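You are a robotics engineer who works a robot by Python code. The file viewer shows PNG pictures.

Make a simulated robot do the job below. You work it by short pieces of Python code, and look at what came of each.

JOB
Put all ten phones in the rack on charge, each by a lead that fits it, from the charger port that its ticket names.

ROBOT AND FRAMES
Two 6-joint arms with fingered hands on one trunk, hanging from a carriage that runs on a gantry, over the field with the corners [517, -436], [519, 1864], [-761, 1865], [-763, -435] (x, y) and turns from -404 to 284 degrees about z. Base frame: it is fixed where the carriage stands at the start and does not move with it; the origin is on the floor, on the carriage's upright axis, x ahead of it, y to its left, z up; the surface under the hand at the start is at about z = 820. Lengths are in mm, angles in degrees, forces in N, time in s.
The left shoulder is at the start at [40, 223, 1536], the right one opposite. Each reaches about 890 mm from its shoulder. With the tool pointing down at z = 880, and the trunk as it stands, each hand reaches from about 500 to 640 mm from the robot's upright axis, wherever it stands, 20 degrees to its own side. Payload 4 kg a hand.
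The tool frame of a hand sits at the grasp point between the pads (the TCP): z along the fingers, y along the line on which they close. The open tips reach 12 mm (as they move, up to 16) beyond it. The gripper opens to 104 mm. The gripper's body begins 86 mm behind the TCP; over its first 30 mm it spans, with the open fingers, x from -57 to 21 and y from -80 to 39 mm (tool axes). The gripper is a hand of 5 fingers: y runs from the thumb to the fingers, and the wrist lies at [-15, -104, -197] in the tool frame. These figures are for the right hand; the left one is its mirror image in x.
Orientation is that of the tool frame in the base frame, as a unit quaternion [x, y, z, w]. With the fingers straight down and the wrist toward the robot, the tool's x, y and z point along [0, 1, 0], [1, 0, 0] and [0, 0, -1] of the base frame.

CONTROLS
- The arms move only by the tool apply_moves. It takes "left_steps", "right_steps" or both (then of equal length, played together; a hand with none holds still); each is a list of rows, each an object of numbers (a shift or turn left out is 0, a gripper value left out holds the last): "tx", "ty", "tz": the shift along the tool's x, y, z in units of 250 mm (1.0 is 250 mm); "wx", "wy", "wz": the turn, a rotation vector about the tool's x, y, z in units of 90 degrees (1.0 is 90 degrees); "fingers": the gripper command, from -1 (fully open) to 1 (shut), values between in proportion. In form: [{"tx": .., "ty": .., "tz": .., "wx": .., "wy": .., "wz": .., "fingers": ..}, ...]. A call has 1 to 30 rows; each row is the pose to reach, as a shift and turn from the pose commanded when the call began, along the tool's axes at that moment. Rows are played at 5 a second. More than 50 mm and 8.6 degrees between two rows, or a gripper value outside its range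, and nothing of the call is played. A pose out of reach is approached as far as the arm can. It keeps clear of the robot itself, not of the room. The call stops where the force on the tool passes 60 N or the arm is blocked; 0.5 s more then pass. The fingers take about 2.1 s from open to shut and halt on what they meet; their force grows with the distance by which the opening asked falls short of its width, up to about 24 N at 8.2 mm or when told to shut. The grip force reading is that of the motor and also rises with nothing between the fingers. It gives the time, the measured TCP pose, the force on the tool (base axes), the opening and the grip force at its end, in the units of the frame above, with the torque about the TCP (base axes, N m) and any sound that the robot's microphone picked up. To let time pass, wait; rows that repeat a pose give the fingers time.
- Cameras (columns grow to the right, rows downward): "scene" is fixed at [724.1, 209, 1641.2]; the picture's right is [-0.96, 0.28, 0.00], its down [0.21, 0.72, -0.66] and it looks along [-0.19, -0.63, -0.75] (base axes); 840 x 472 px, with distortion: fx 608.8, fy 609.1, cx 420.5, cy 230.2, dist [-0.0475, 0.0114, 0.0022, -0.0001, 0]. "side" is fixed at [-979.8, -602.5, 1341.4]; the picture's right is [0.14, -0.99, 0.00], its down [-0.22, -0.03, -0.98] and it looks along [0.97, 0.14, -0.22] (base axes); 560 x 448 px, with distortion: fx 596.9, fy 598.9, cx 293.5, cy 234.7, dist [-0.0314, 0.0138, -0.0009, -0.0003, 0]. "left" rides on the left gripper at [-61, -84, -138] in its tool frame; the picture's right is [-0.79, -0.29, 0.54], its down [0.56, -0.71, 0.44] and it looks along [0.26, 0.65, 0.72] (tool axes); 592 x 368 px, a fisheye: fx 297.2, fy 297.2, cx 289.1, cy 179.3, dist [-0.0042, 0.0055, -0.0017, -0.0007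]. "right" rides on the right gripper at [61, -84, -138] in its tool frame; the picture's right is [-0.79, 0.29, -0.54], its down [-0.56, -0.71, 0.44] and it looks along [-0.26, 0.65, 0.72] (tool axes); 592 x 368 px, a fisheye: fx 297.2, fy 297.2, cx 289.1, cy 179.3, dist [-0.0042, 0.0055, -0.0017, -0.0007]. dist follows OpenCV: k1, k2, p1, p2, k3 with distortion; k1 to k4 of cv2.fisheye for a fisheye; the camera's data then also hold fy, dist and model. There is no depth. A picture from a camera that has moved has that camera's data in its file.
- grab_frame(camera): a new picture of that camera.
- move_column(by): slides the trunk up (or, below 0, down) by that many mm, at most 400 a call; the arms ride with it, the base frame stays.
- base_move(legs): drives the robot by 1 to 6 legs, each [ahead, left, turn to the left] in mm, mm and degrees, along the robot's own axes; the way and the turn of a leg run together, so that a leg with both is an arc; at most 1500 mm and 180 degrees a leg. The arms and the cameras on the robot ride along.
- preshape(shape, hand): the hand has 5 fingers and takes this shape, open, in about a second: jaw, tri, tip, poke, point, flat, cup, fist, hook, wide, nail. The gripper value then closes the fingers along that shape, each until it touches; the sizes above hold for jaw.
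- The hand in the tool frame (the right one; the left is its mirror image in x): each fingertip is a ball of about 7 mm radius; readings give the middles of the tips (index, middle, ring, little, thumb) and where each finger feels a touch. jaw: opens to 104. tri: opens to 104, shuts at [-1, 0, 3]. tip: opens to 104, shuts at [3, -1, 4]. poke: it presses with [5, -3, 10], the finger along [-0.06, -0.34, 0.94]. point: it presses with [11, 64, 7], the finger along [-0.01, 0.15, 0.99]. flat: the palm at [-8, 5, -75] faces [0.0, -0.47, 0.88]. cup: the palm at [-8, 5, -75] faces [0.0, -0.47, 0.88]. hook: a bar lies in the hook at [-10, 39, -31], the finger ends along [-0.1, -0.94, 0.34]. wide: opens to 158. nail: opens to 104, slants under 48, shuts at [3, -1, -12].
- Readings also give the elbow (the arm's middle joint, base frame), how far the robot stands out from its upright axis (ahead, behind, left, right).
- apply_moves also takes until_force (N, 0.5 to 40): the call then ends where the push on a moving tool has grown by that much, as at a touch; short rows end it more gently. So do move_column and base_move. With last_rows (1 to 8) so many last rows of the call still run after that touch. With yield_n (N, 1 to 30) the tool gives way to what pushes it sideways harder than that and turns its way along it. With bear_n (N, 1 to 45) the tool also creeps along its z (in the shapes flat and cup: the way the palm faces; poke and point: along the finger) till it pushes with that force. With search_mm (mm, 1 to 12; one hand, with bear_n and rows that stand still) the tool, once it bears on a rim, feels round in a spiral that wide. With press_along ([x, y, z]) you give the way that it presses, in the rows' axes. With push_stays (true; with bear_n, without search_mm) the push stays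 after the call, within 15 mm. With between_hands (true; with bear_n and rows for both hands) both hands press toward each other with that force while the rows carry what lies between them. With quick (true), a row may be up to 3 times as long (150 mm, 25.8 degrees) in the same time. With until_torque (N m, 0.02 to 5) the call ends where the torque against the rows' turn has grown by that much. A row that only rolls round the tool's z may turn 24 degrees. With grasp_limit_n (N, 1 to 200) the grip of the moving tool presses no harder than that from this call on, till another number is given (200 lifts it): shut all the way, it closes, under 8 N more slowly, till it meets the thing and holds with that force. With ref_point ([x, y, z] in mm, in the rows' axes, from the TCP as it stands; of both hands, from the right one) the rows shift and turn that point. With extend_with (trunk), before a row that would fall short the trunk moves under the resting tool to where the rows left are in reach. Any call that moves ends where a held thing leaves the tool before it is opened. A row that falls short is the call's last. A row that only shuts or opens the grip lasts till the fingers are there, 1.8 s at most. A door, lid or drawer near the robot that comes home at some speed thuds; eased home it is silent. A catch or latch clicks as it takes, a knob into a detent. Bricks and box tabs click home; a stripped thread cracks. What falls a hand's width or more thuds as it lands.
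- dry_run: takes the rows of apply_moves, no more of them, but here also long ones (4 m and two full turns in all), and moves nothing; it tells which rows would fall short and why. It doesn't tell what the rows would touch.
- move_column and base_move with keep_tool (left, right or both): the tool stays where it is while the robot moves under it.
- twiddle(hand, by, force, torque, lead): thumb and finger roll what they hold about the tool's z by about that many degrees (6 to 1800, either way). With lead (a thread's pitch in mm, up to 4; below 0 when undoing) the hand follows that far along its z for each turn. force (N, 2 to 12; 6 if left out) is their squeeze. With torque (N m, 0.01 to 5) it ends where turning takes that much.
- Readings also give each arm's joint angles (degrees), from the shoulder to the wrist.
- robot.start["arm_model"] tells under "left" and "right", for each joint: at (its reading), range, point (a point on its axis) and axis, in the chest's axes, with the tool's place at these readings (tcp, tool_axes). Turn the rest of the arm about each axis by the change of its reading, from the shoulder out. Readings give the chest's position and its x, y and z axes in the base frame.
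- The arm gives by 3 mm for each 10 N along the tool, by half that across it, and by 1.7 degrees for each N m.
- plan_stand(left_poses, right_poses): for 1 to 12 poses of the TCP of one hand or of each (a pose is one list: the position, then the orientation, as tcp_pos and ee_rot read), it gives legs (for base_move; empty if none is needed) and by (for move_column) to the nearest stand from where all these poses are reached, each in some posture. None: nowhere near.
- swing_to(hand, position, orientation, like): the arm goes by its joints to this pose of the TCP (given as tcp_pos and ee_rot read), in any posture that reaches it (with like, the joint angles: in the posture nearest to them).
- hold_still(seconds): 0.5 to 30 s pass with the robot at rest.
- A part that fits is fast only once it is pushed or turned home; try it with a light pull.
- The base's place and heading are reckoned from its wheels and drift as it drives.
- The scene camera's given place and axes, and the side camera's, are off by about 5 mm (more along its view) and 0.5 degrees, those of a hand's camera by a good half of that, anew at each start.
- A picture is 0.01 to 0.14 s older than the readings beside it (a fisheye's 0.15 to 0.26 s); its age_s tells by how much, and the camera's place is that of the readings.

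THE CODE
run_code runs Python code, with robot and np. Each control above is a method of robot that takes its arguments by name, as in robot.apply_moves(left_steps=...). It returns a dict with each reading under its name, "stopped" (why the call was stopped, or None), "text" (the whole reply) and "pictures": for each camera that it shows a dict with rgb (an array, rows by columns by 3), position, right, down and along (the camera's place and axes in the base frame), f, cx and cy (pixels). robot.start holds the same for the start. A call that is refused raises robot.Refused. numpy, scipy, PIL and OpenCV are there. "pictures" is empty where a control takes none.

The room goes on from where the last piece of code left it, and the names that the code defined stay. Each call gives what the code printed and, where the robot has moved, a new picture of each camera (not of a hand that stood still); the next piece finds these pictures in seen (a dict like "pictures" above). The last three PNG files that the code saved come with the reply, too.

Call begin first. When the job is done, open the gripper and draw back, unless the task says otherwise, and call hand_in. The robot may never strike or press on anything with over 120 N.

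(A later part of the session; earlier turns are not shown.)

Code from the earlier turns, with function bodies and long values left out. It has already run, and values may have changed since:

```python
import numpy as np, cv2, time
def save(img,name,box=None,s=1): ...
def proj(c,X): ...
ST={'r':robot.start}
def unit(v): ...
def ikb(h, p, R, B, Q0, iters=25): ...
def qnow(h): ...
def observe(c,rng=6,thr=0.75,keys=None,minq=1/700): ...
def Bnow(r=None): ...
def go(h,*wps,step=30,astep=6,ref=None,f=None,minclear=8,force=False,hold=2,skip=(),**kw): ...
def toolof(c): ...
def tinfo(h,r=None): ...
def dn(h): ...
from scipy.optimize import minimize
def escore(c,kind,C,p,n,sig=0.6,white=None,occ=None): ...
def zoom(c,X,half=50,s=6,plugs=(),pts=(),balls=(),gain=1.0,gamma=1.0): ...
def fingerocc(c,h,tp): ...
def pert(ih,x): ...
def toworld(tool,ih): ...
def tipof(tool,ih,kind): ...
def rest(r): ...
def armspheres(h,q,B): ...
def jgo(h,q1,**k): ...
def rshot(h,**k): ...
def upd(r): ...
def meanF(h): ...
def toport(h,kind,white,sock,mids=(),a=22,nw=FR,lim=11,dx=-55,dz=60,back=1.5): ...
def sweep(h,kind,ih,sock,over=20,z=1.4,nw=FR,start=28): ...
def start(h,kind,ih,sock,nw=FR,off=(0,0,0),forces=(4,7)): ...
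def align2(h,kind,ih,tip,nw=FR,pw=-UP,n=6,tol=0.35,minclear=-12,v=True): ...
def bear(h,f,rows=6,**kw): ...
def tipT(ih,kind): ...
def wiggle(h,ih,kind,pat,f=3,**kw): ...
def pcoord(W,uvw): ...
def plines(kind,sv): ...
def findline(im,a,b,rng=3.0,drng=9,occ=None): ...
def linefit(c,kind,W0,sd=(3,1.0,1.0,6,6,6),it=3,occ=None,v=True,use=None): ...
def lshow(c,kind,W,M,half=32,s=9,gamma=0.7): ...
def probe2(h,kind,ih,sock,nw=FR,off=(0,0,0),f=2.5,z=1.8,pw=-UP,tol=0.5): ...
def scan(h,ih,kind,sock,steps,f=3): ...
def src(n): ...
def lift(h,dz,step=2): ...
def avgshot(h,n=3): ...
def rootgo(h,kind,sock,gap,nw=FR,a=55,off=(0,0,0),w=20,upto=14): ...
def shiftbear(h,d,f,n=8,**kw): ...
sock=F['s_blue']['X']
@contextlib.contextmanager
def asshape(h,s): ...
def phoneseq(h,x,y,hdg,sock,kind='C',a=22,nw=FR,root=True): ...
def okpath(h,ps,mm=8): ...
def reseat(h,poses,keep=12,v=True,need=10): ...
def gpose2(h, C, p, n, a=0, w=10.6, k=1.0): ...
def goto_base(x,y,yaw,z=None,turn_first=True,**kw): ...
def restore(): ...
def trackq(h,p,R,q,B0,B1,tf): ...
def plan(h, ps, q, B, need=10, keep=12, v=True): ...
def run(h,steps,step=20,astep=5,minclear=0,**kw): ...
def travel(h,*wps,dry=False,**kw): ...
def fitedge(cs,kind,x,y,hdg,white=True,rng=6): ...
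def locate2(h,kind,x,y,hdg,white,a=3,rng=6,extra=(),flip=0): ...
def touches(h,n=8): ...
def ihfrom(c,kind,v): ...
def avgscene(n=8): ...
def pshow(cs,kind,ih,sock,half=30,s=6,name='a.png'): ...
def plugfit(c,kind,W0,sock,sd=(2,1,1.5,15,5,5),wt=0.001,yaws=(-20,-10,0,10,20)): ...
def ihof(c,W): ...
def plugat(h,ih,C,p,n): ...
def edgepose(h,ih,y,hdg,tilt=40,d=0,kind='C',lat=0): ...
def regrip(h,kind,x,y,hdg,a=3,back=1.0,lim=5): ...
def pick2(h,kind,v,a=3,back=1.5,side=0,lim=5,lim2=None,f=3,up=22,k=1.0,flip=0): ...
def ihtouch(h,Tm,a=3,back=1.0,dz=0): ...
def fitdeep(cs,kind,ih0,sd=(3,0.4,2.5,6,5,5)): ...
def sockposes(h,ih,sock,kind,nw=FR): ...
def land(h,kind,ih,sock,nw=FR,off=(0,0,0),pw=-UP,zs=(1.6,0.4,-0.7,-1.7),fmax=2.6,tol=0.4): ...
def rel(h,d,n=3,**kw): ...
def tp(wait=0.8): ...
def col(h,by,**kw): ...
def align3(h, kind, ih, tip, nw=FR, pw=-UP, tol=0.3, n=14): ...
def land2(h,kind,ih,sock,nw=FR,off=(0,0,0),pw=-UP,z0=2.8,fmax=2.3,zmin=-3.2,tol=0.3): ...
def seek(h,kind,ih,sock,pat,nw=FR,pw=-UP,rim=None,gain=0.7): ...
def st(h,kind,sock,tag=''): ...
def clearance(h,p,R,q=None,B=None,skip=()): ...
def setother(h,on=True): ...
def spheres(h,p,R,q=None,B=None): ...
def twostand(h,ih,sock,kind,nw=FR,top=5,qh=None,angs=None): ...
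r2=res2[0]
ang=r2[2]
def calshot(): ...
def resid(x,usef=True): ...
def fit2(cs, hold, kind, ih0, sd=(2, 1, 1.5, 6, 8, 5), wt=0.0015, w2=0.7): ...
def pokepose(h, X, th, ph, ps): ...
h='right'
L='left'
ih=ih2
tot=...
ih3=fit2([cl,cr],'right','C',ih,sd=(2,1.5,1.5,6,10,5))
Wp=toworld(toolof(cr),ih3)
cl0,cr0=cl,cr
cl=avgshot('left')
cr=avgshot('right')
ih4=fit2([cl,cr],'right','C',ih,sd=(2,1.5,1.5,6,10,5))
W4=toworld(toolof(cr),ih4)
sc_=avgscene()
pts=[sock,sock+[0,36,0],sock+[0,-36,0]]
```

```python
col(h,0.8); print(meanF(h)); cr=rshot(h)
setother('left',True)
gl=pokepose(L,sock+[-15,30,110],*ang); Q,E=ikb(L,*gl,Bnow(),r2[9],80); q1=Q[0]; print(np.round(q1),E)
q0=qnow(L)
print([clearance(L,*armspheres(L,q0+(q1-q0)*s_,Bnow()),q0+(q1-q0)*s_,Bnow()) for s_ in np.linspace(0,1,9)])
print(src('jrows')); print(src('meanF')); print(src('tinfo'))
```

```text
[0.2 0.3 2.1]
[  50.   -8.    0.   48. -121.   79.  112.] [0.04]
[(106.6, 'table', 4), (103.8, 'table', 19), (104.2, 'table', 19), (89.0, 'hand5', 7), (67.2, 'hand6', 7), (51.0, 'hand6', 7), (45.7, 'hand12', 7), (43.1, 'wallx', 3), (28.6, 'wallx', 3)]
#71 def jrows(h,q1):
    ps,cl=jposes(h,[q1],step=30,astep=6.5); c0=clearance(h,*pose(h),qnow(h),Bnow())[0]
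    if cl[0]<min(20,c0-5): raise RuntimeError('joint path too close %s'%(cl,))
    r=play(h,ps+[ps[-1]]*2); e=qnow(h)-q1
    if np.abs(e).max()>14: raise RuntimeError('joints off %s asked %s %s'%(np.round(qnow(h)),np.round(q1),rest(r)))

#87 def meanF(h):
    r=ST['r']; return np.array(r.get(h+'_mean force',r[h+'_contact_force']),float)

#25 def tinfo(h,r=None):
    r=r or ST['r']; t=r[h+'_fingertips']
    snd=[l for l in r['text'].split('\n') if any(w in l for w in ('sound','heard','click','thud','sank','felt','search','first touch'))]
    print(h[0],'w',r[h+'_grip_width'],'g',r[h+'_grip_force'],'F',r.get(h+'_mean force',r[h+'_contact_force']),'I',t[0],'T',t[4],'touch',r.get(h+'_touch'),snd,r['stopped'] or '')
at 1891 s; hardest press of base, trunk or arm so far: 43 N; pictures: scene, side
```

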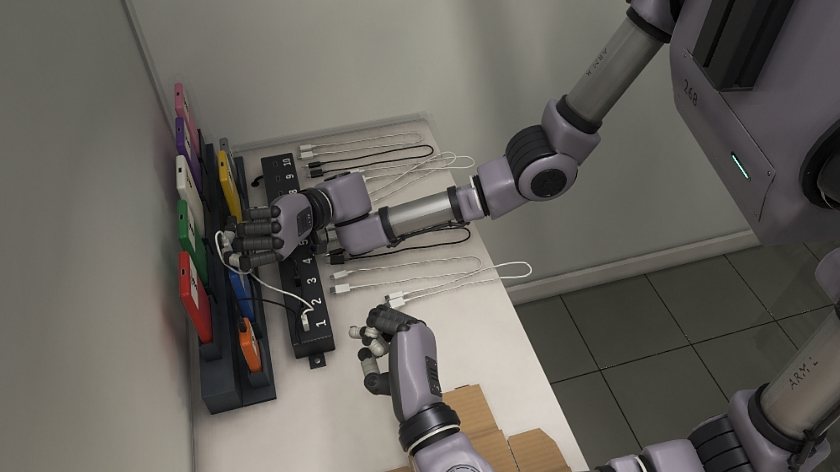

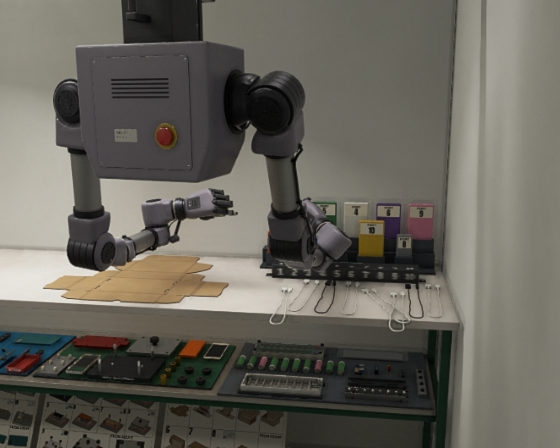

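```python
print([np.round(armspheres(L,q0+(q1-q0)*s_,Bnow())[0]) for s_ in np.linspace(0,1,7)])
T0=toolof(cr); B0_=Bnow()
jgo(L,q1)
cl=rshot(L,v=True); cr=rshot(h); tinfo(h); print(toolof(cr)[0]-T0[0],Bnow()-B0_); print(toolof(cl)[0]-gl[0],cl['n'])
Wp=toworld(toolof(cr),ih)
save(np.hstack([zoom(cl,Wp[0],40,6,[('C',*Wp)],[sock],gamma=0.6),zoom(cr,Wp[0],40,6,[('C',*Wp)],[sock],gamma=0.75)]),'a.png')
```

```text
[array([ 683., -192., 1024.]), array([ 716., -220., 1018.]), array([ 746., -248., 1019.]), array([ 771., -277., 1027.]), array([ 790., -305., 1043.]), array([ 803., -333., 1065.]), array([ 811., -358., 1092.])]
reg n 4 rms 0.18 shift [ 0.78  0.73 -2.07] [0.15 0.17 0.25]
r w 4.8 g 10.7 F [-0.01, 0.47, 1.33] I [7.7, 6.9, -11.9] T [-2.6, -11.8, -13.4] touch [[5.2, 4.1, -11.9], None, None, None, [0.0, -7.4, -13.2]] [] 
[0.09 0.02 0.1 ] [0. 0. 0. 0.]
[ 0.32  2.16 -0.88] 4
at 1896 s; hardest press of base, trunk or arm so far: 43 N; pictures: scene, left, side, a.png
```

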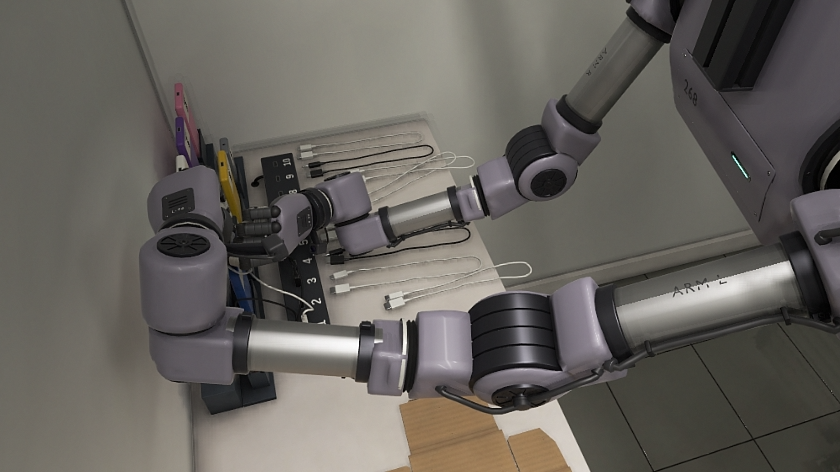

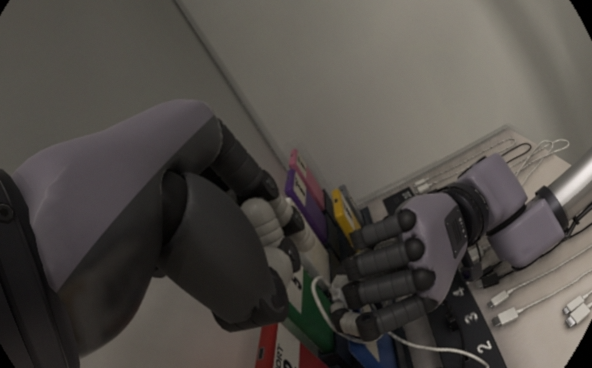

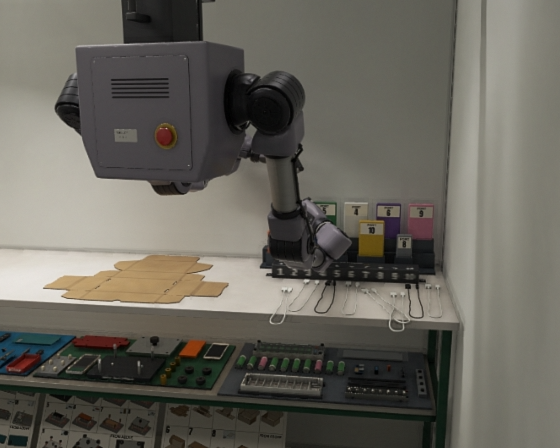

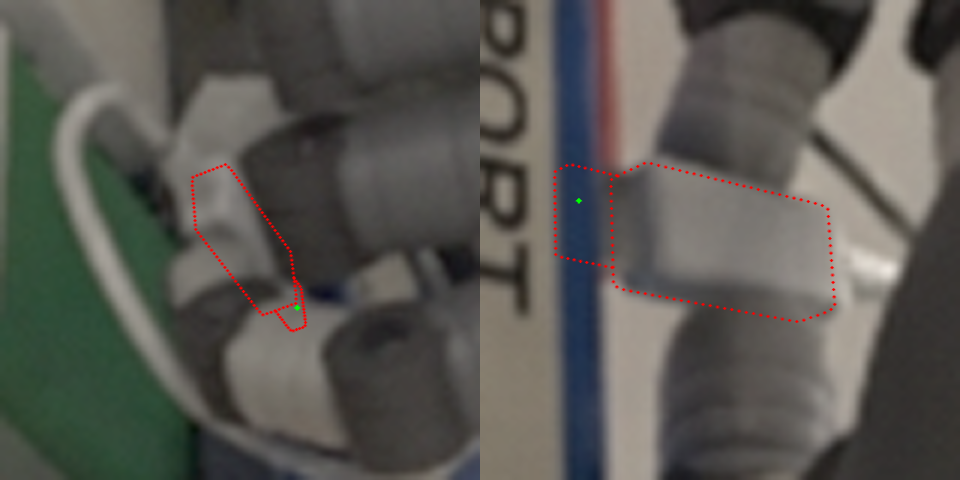

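```python
r=shiftbear(h,(-0.8,0.3),2.2,push_stays=True); print(rest(r)); tinfo(h)
cr=rshot(h); print(tipof(toolof(cr),ih,'C')-sock)
setother('left',True)
go(L,pokepose(L,sock+[2,0,68],*ang),step=12,minclear=5)
cl=rshot(L,v=True); tinfo(L); tinfo(h); cr=rshot(h); print(tipof(toolof(cr),ih,'C')-sock)
def ptip(c): p,R=toolof(c); return p+R@np.array(c['ft'][0])
print('finger',ptip(cl)-sock)
Wp=toworld(toolof(cr),ih); top=Wp[0]-Wp[1]*20
save(np.hstack([zoom(cl,top,50,6,[('C',*Wp)],[sock,top],[ptip(cl)],gamma=0.6),zoom(cr,top,50,6,[('C',*Wp)],[sock,top],[ptip(cl)],gamma=0.75)]),'a.png')
```

```text
['hardest press of base, trunk or arm so far: 43 N', 'stops so far: 1']
r w 4.8 g 11.4 F [0.13, 0.13, 1.85] I [7.7, 6.9, -11.9] T [-2.6, -11.8, -13.4] touch [[4.8, 4.3, -12.2], None, None, None, [0.0, -7.1, -12.7]] [] 
[ 0.32 -0.71 -2.  ]
l w 0.3 g 0.0 F [0.19, 0.16, -0.08] I [-5.4, -2.6, 2.5] T [-6.1, -3.0, -40.5] touch None [] 
r w 4.8 g 10.8 F [0.05, 0.17, 3.03] I [7.7, 6.9, -11.9] T [-2.6, -11.8, -13.4] touch [[4.7, 4.7, -11.7], None, None, None, [0.5, -6.7, -12.4]] [] 
[ 0.27 -0.7  -2.18]
finger [ 1.43 -1.39 69.98]
at 1902 s; hardest press of base, trunk or arm so far: 43 N; pictures: scene, left, side, a.png
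```

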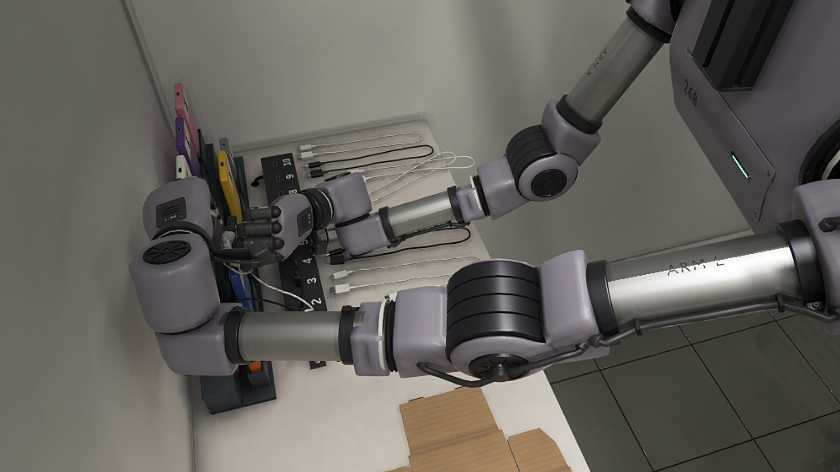

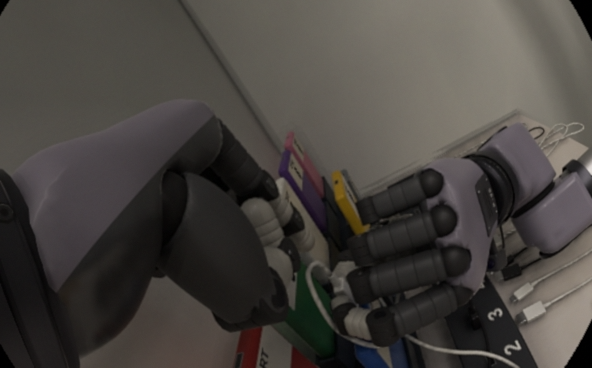

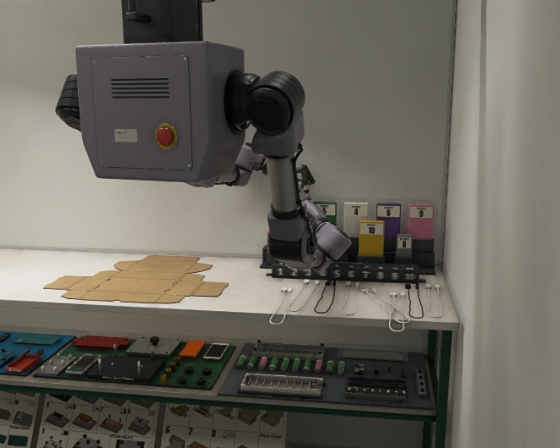

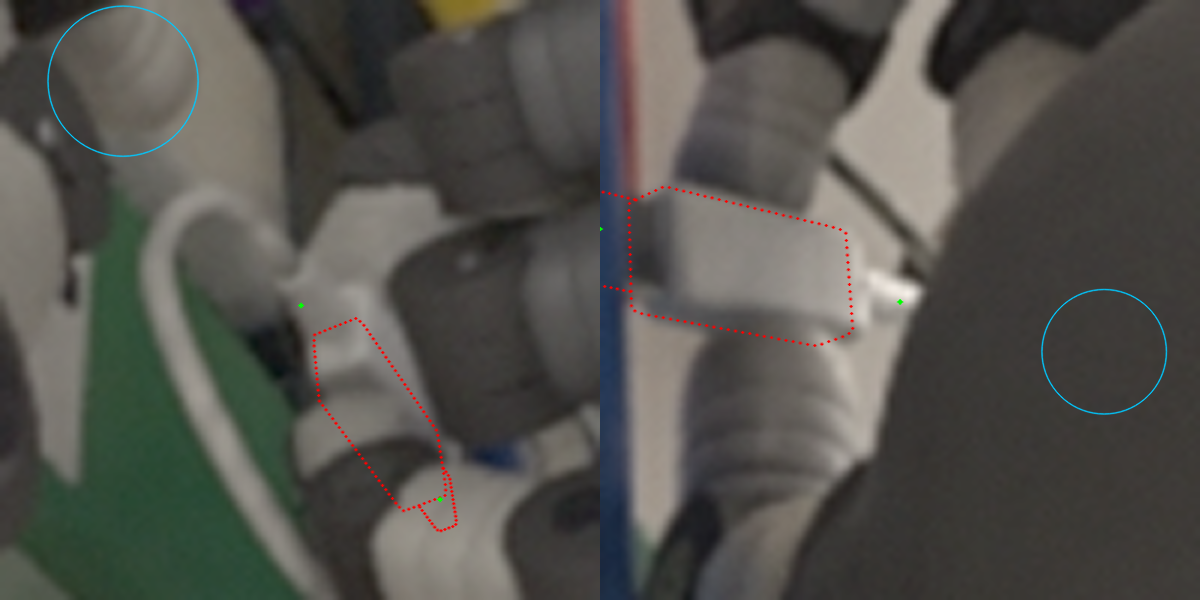

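```python
for z in (58,53,49):
    go(L,pokepose(L,sock+[1.5,-0.3,z],*ang),step=4,minclear=2)
    cl=rshot(L); print(z,'finger',ptip(cl)-sock,cl['n'],meanF(L),meanF(h),ST['r']['left_touch'])
    if meanF(L)[2]>2: break
cr=rshot(h); print(tipof(toolof(cr),ih,'C')-sock)
Wp=toworld(toolof(cr),ih); top=Wp[0]-Wp[1]*20
save(np.hstack([zoom(cl,top,50,6,[('C',*Wp)],[sock,top],[ptip(cl)],gamma=0.6),zoom(cr,top,50,6,[('C',*Wp)],[sock,top],[ptip(cl)],gamma=0.75)]),'a.png')
```

```text
Traceback (most recent call last):
  File "code226", line 3, in <module>
    cl=rshot(L); print(z,'finger',ptip(cl)-sock,cl['n'],meanF(L),meanF(h),ST['r']['left_touch'])
                                                                          ~~~~~~~^^^^^^^^^^^^^^
KeyError: 'left_touch'
at 1904 s; hardest press of base, trunk or arm so far: 43 N; pictures: scene, left, side
```

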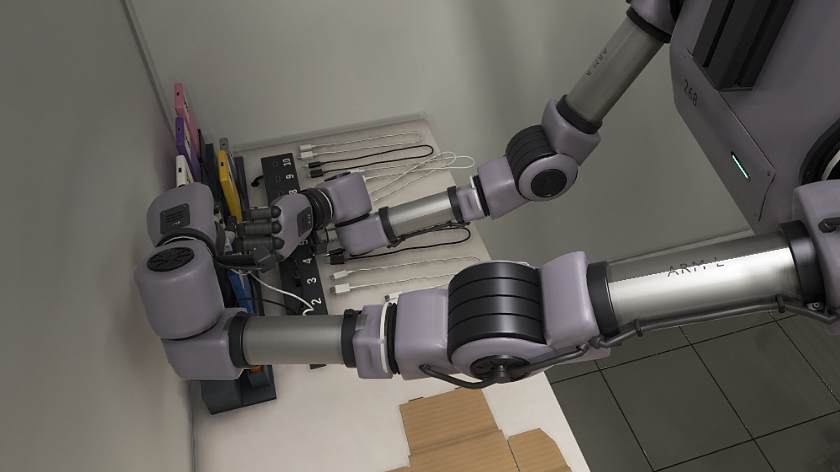

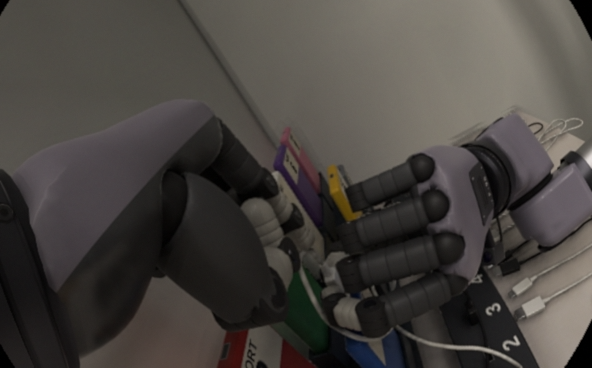

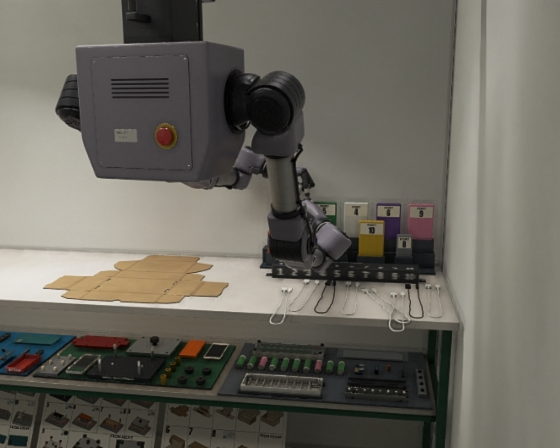

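```python
print(58,'finger',ptip(cl)-sock,cl['n'],meanF(L),meanF(h))
for z in (53,49):
    go(L,pokepose(L,sock+[1.5,-0.3,z],*ang),step=4,minclear=2)
    cl=rshot(L); print(z,'finger',ptip(cl)-sock,cl['n'],meanF(L),meanF(h),ST['r'].get('left_touch'))
    if meanF(L)[2]>2: break
cr=rshot(h); print(tipof(toolof(cr),ih,'C')-sock)
def show2(cl,cr,ih,sock,name='a.png'):
    Wp=toworld(toolof(cr),ih); top=Wp[0]-Wp[1]*20
    save(np.hstack([zoom(c_,top,50,6,[('C',*Wp)],[sock,top],[ptip(cl)],gamma=g_) for c_,g_ in ((cl,0.6),(cr,0.75))]),name)
show2(cl,cr,ih,sock)
```

```text
58 finger [ 2.44 -1.8  58.45] 3 [0.17 0.18 0.6 ] [-0.25 -0.37  1.27]
53 finger [ 2.77 -1.15 54.22] 3 [ 1.12 -0.29  2.46] [-2.06  0.32  1.87] None
[-0.22  0.09 -1.89]
at 1907 s; hardest press of base, trunk or arm so far: 43 N; pictures: scene, left, side, a.png
```

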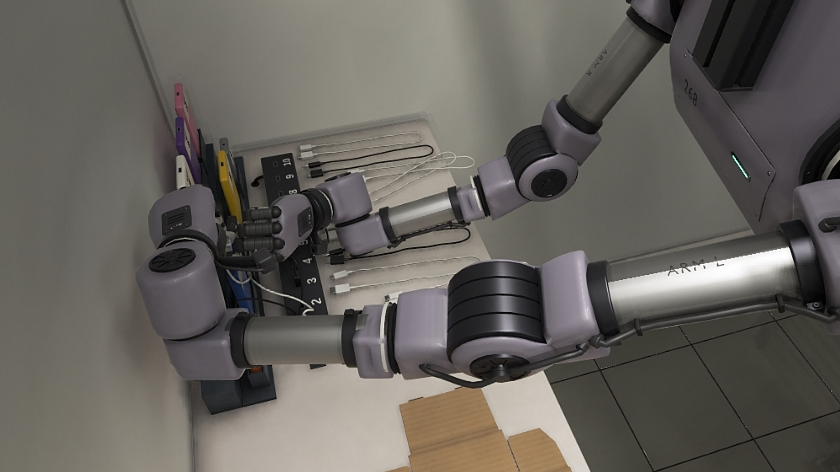

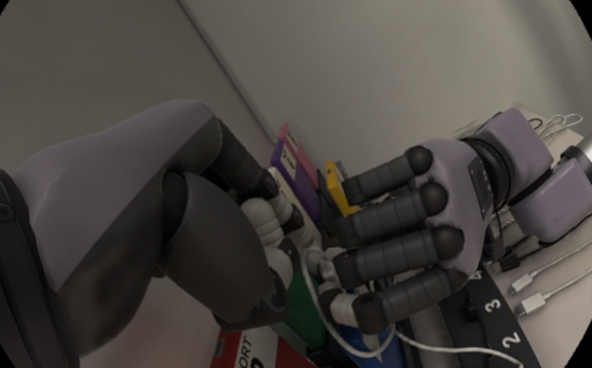

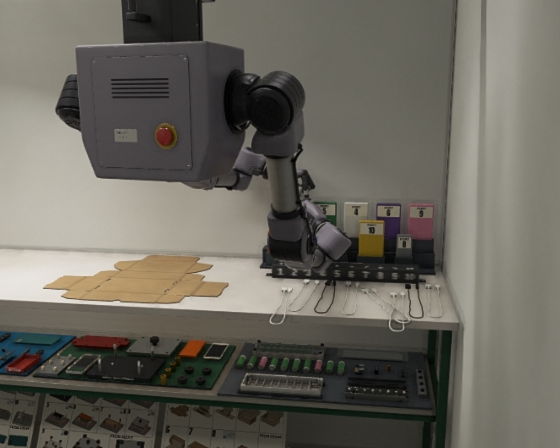

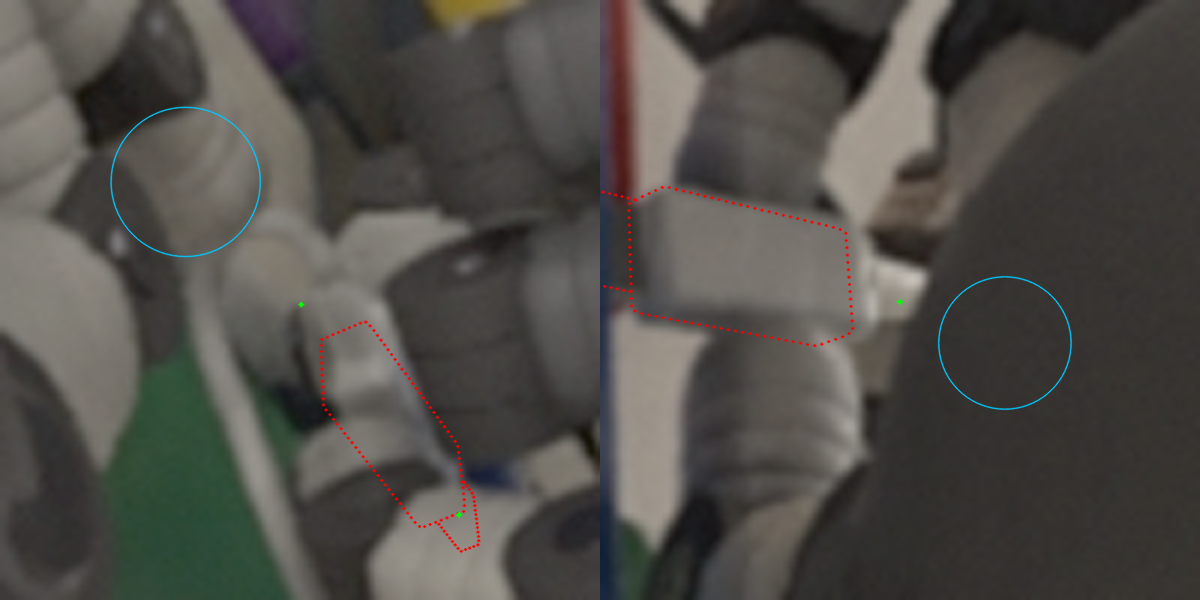

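```python
def both(tag=''):
    cl=rshot(L,wait=0.6); Fl=meanF(L); Fr=meanF(h); cr=rshot(h,wait=0)
    print(tag,'finger',np.round(ptip(cl)-sock,1),cl['n'],'FL',np.round(Fl,1),'FR',np.round(Fr,1),'tipR',np.round(tipof(toolof(cr),ih,'C')-sock,1),ST['r'].get('left_touch'),ST['r'][h+'_grip_width']); return cl,cr,Fl,Fr
r=shiftbear(L,(-2.5,0.8),4.0); print(rest(r))
cl,cr,Fl,Fr=both(); show2(cl,cr,ih,sock)
```

```text
['hardest press of base, trunk or arm so far: 43 N', 'stops so far: 1']
 finger [-0.4 -0.6 49.4] 3 FL [ 0.7 -0.6  1.9] FR [-2.   1.4  2. ] tipR [-0.6  0.2 -3.6] None 5.0
at 1910 s; hardest press of base, trunk or arm so far: 43 N; pictures: scene, left, side, a.png
```

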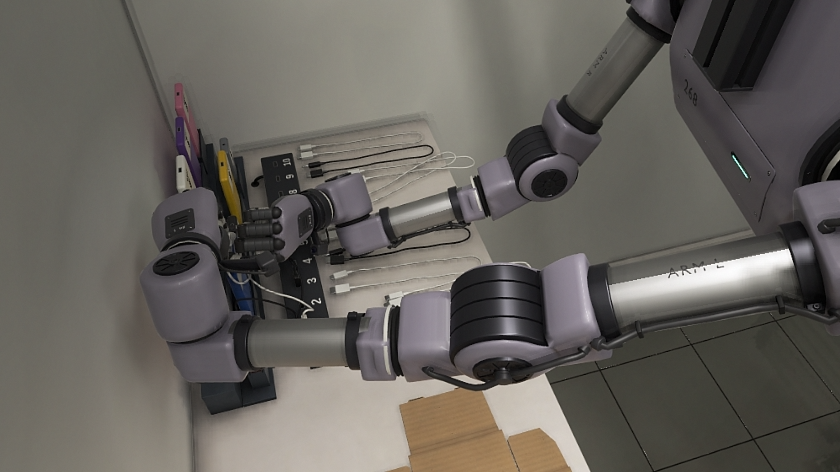

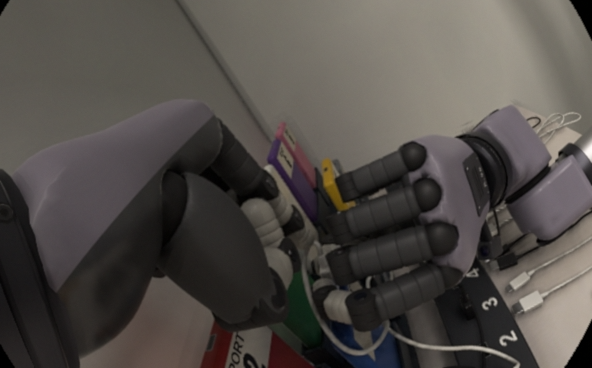

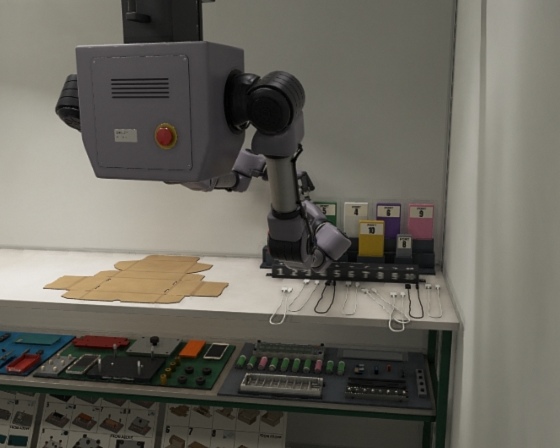

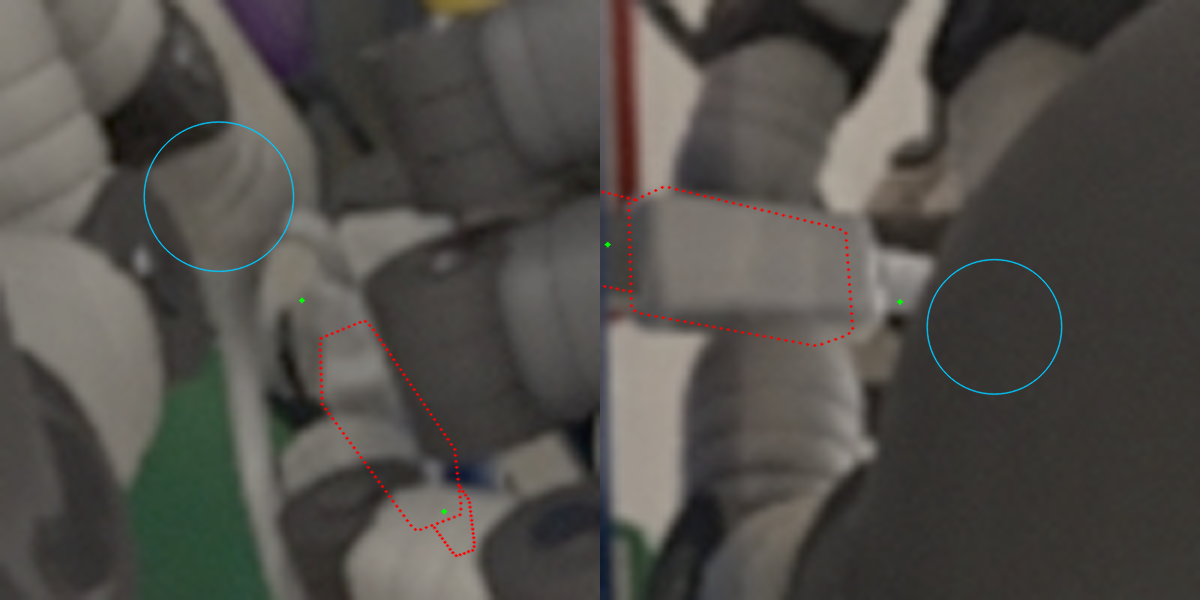

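```python
cr=avgshot(h); cl=avgshot(L)
W0=toworld(toolof(cr),ih)
occf=fingerocc(cr,h,cr['ft'])
def wfit(c,W0,sock,sd=(2,1.5,2.5,6,12,8),wt=0.001,P=(-15,-8,0,8,15),Rr=(-8,0,8)):
    h=c['hand']; occf=fingerocc(c,h,c['ft']); u0=proj(c,sock+[-4.5,0,0.8]); d=unit(proj(c,sock+[-4.5,5,0.8])-proj(c,sock+[-4.5,-5,0.8])); e=np.array([-d[1],d[0]]); e*=np.sign(e@(proj(c,sock+[0,0,12])-u0))
    occ=lambda pts:occf(pts)|((pts-u0)@e<0); sd=np.array(sd,float)
    f=lambda x,sig:-escore(c,'C',*pert(W0,x),sig,None,occ)+wt*np.sum((x/sd)**2)
    out=[]
    for p_ in P:
        v=min([np.array([a_,b_,d_,0,p_,r_]) for a_ in (-2,-1,0,1) for b_ in (-1,0,1) for d_ in (-1.5,0,1.5) for r_ in Rr],key=lambda x:f(x,0.9)); st=np.array([.7,.5,.7,4,3,2.])
        for sig in (0.9,0.6):
            s_=minimize(f,v,args=(sig,),method='Nelder-Mead',options=dict(initial_simplex=np.vstack([v,v+np.diag(st)]),xatol=0.05,fatol=1e-5,maxfev=300)); v=s_.x; st=st*0.6
        W=pert(W0,v); out.append((-s_.fun,W,v)); print(round(-s_.fun,3),v,'tip',W[0]+W[1]*18.25-sock,'axis',W[1])
    return max(out,key=lambda o:o[0])[1]
W=wfit(cr,W0,sock)
save(np.hstack([zoom(cr,W[0],36,8,[('C',*W)],[sock],gamma=0.7),zoom(cr,W[0],36,8,gamma=0.7),zoom(cl,W[0],36,8,[('C',*W)],[sock,W[0]-W[1]*21],gamma=0.6)]),'a.png')
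```

```text
0.073 [ -0.17  -2.22   1.41   2.74 -10.82   9.48] tip [-4.96 -1.12 -2.02] axis [-0.19 -0.16 -0.97]
0.083 [-1.02  0.15  1.61  0.56 -6.81  8.12] tip [-3.82 -3.13 -1.43] axis [-0.12 -0.14 -0.98]
0.091 [-1.13 -0.97  1.51 -1.39 -1.4   1.48] tip [-2.03  0.08 -1.63] axis [-0.02 -0.03 -1.  ]
0.088 [-1.81 -1.16  1.71  2.18  3.09  1.77] tip [-0.82  0.18 -0.92] axis [ 0.05 -0.03 -1.  ]
0.072 [-2.41 -0.14  0.98  0.64 10.95  5.46] tip [ 2.41 -1.95  0.07] axis [ 0.19 -0.09 -0.98]
at 1912 s; hardest press of base, trunk or arm so far: 43 N; pictures: scene, side, a.png
```

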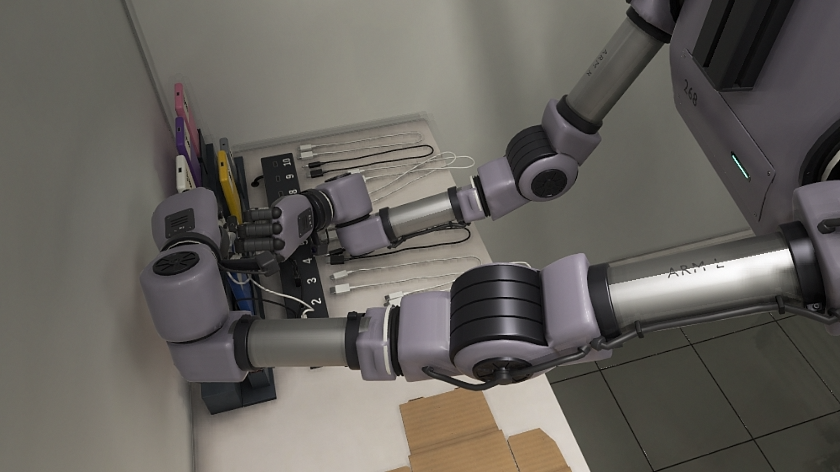

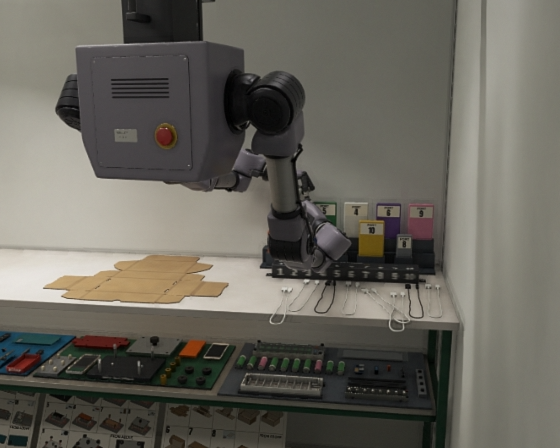

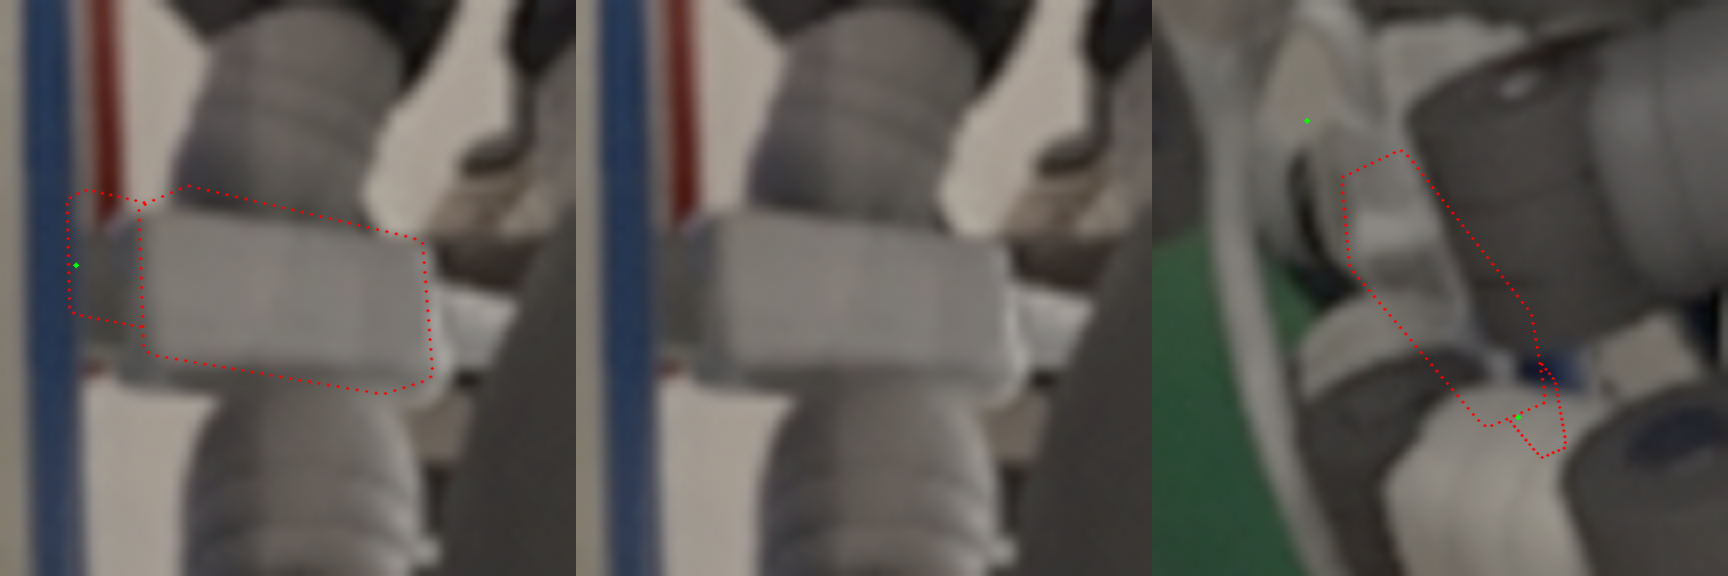

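```python
go(L,pokepose(L,sock+[0,0,62],*ang),pokepose(L,sock+[-10,20,100],*ang),step=6,minclear=2)
tinfo(h); cr=rshot(h); lift(h,10,2); cr=avgshot(h); cl=avgshot(L); tinfo(h)
ihn=fitdeep([cr],'C',ih,sd=(3,0.6,2,6,12,6)); print(ihn)
W=toworld(toolof(cr),ihn); print(W)
save(np.hstack([zoom(cr,W[0],36,8,[('C',*W)],[sock],gamma=0.7),zoom(cr,W[0],36,8,gamma=0.7),zoom(cl,W[0],36,8,[('C',*W)],[sock,W[0]-W[1]*21],gamma=0.6)]),'a.png')
```

```text
r w 4.9 g 11.5 F [-0.3, -0.07, 2.28] I [7.7, 6.9, -11.9] T [-2.2, -11.5, -13.5] touch [[4.4, 4.1, -12.5], None, None, None, [-0.9, -7.1, -13.1]] [] 
r w 5.0 g 11.5 F [0.05, -0.17, -2.01] I [7.7, 6.9, -11.9] T [-2.2, -11.5, -13.5] touch [[5.3, 4.0, -12.2], None, None, None, [0.1, -8.1, -13.2]] [] 
 fit [ 0.24  0.1   0.37 -1.26  6.22  1.33] 0.176
(array([  3.76,  -3.1 , -13.66]), array([ 0.91, -0.42, -0.01]), array([-0.03, -0.03, -1.  ]))
(array([ 820.33, -387.56, 1003.17]), array([ 0.11, -0.02, -0.99]), array([-0.99, -0.03, -0.11]))
at 1918 s; hardest press of base, trunk or arm so far: 43 N; pictures: scene, right, left, side, a.png
```

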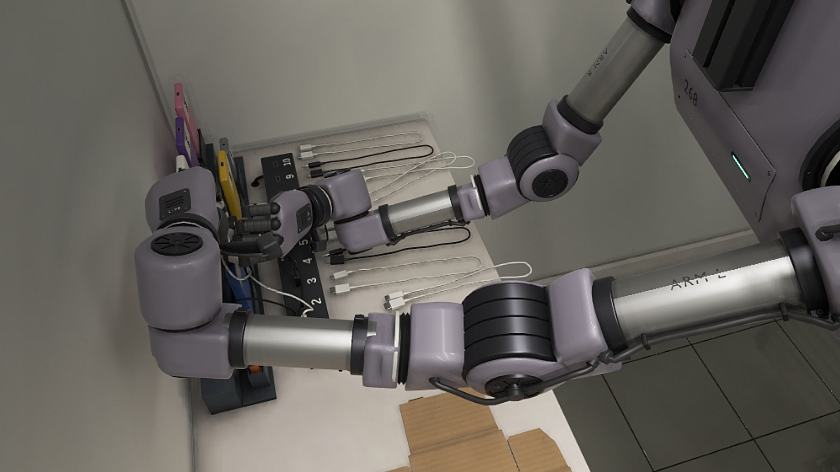

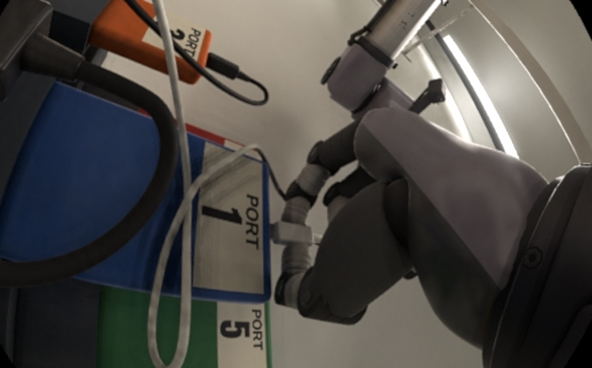

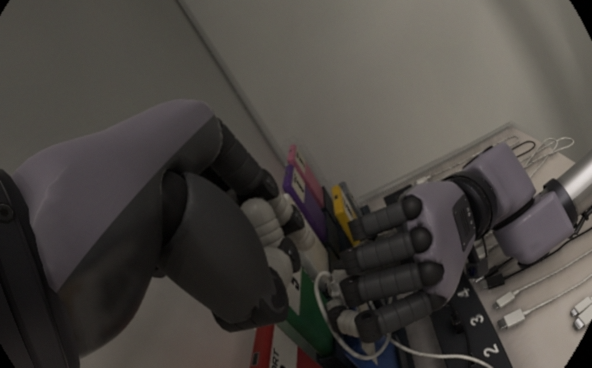

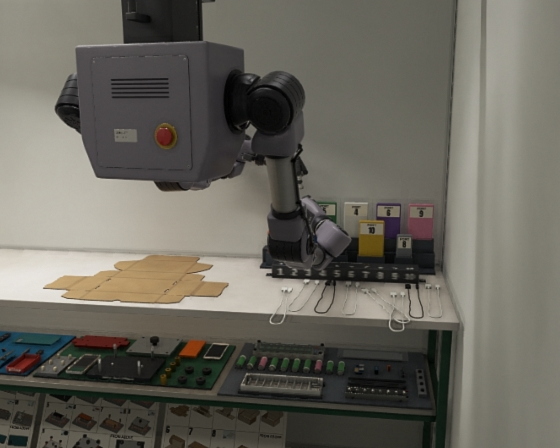

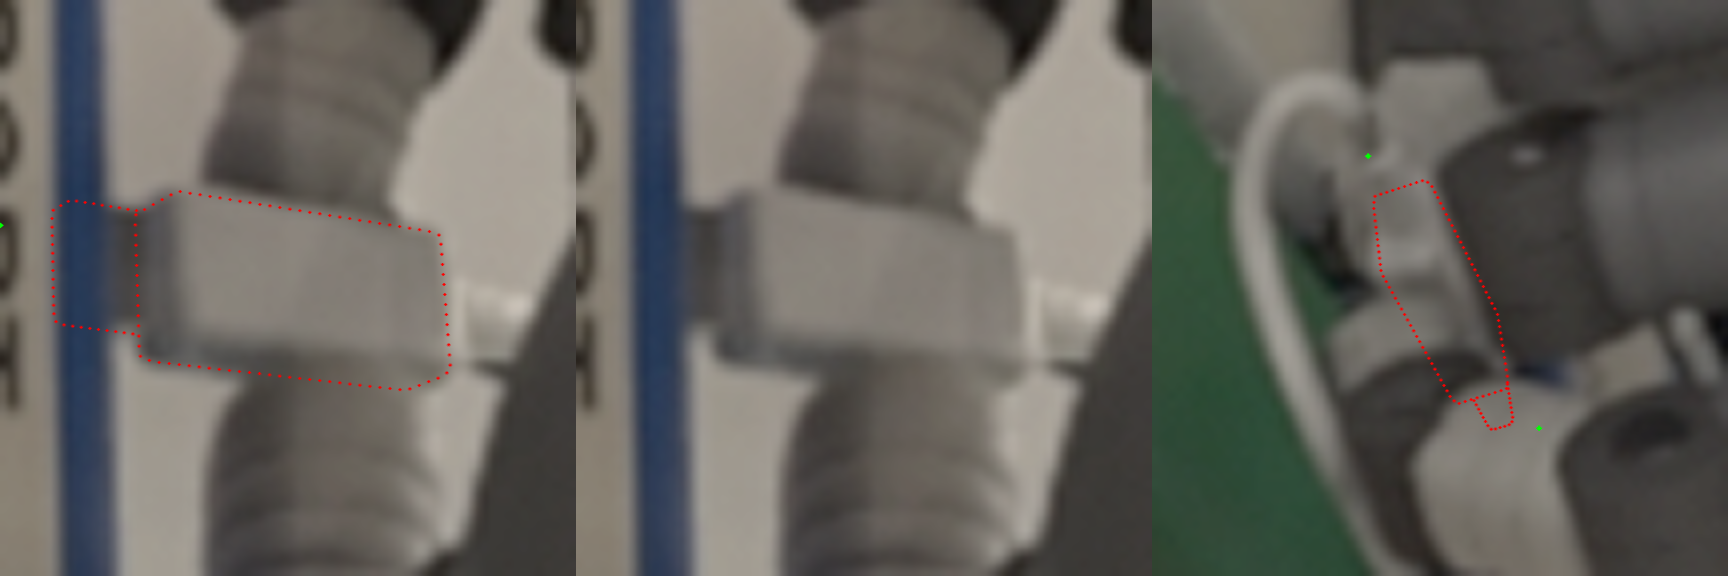

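```python
for i in range(8):
    col(h,-1.5 if i<5 else -0.8); upd(robot.hold_still(seconds=0.6)); Fm=meanF(h); print(i,Fm)
    if Fm[2]>1.5: break
cr=avgshot(h); cl=avgshot(L); tinfo(h); print(cr['n'])
W=toworld(toolof(cr),ihn); print(W,tipof(toolof(cr),ihn,'C')-sock)
save(np.hstack([zoom(cr,W[0],36,8,[('C',*W)],[sock],gamma=0.7),zoom(cr,W[0],36,8,gamma=0.7),zoom(cl,W[0],36,8,[('C',*W)],[sock,W[0]-W[1]*21],gamma=0.6)]),'a.png')
print([(o[0],round(o[2],2)) for o in observe(cr,4,0.8)])
```

```text
0 [-0.05  0.44 -2.29]
1 [-0.18 -0.05 -1.81]
2 [ 0.17  0.24 -2.36]
3 [-0.03 -0.06 -2.24]
4 [ 0.22 -0.11 -2.06]
5 [ 0.12 -0.21 -1.88]
6 [ 0.09 -0.09  1.02]
7 [-0.07  0.31  1.12]
r w 4.9 g 10.6 F [-0.19, 0.26, 1.07] I [7.7, 6.9, -11.9] T [-2.2, -11.5, -13.5] touch [[4.8, 3.3, -12.1], None, None, None, [0.0, -7.1, -12.8]] [] 
6
(array([ 821.04, -386.88,  995.3 ]), array([ 0.09, -0.03, -1.  ]), array([-1.  , -0.02, -0.09])) [ 2.26 -0.05 -2.24]
[('t_green', 0.95), ('3_orange', 0.99), ('u_orange', 0.98), ('u_blue', 0.95), ('v_blue', 0.95), ('v_green', 0.98), ('w_green', 0.97)]
at 1930 s; hardest press of base, trunk or arm so far: 43 N; pictures: scene, right, left, side, a.png
```

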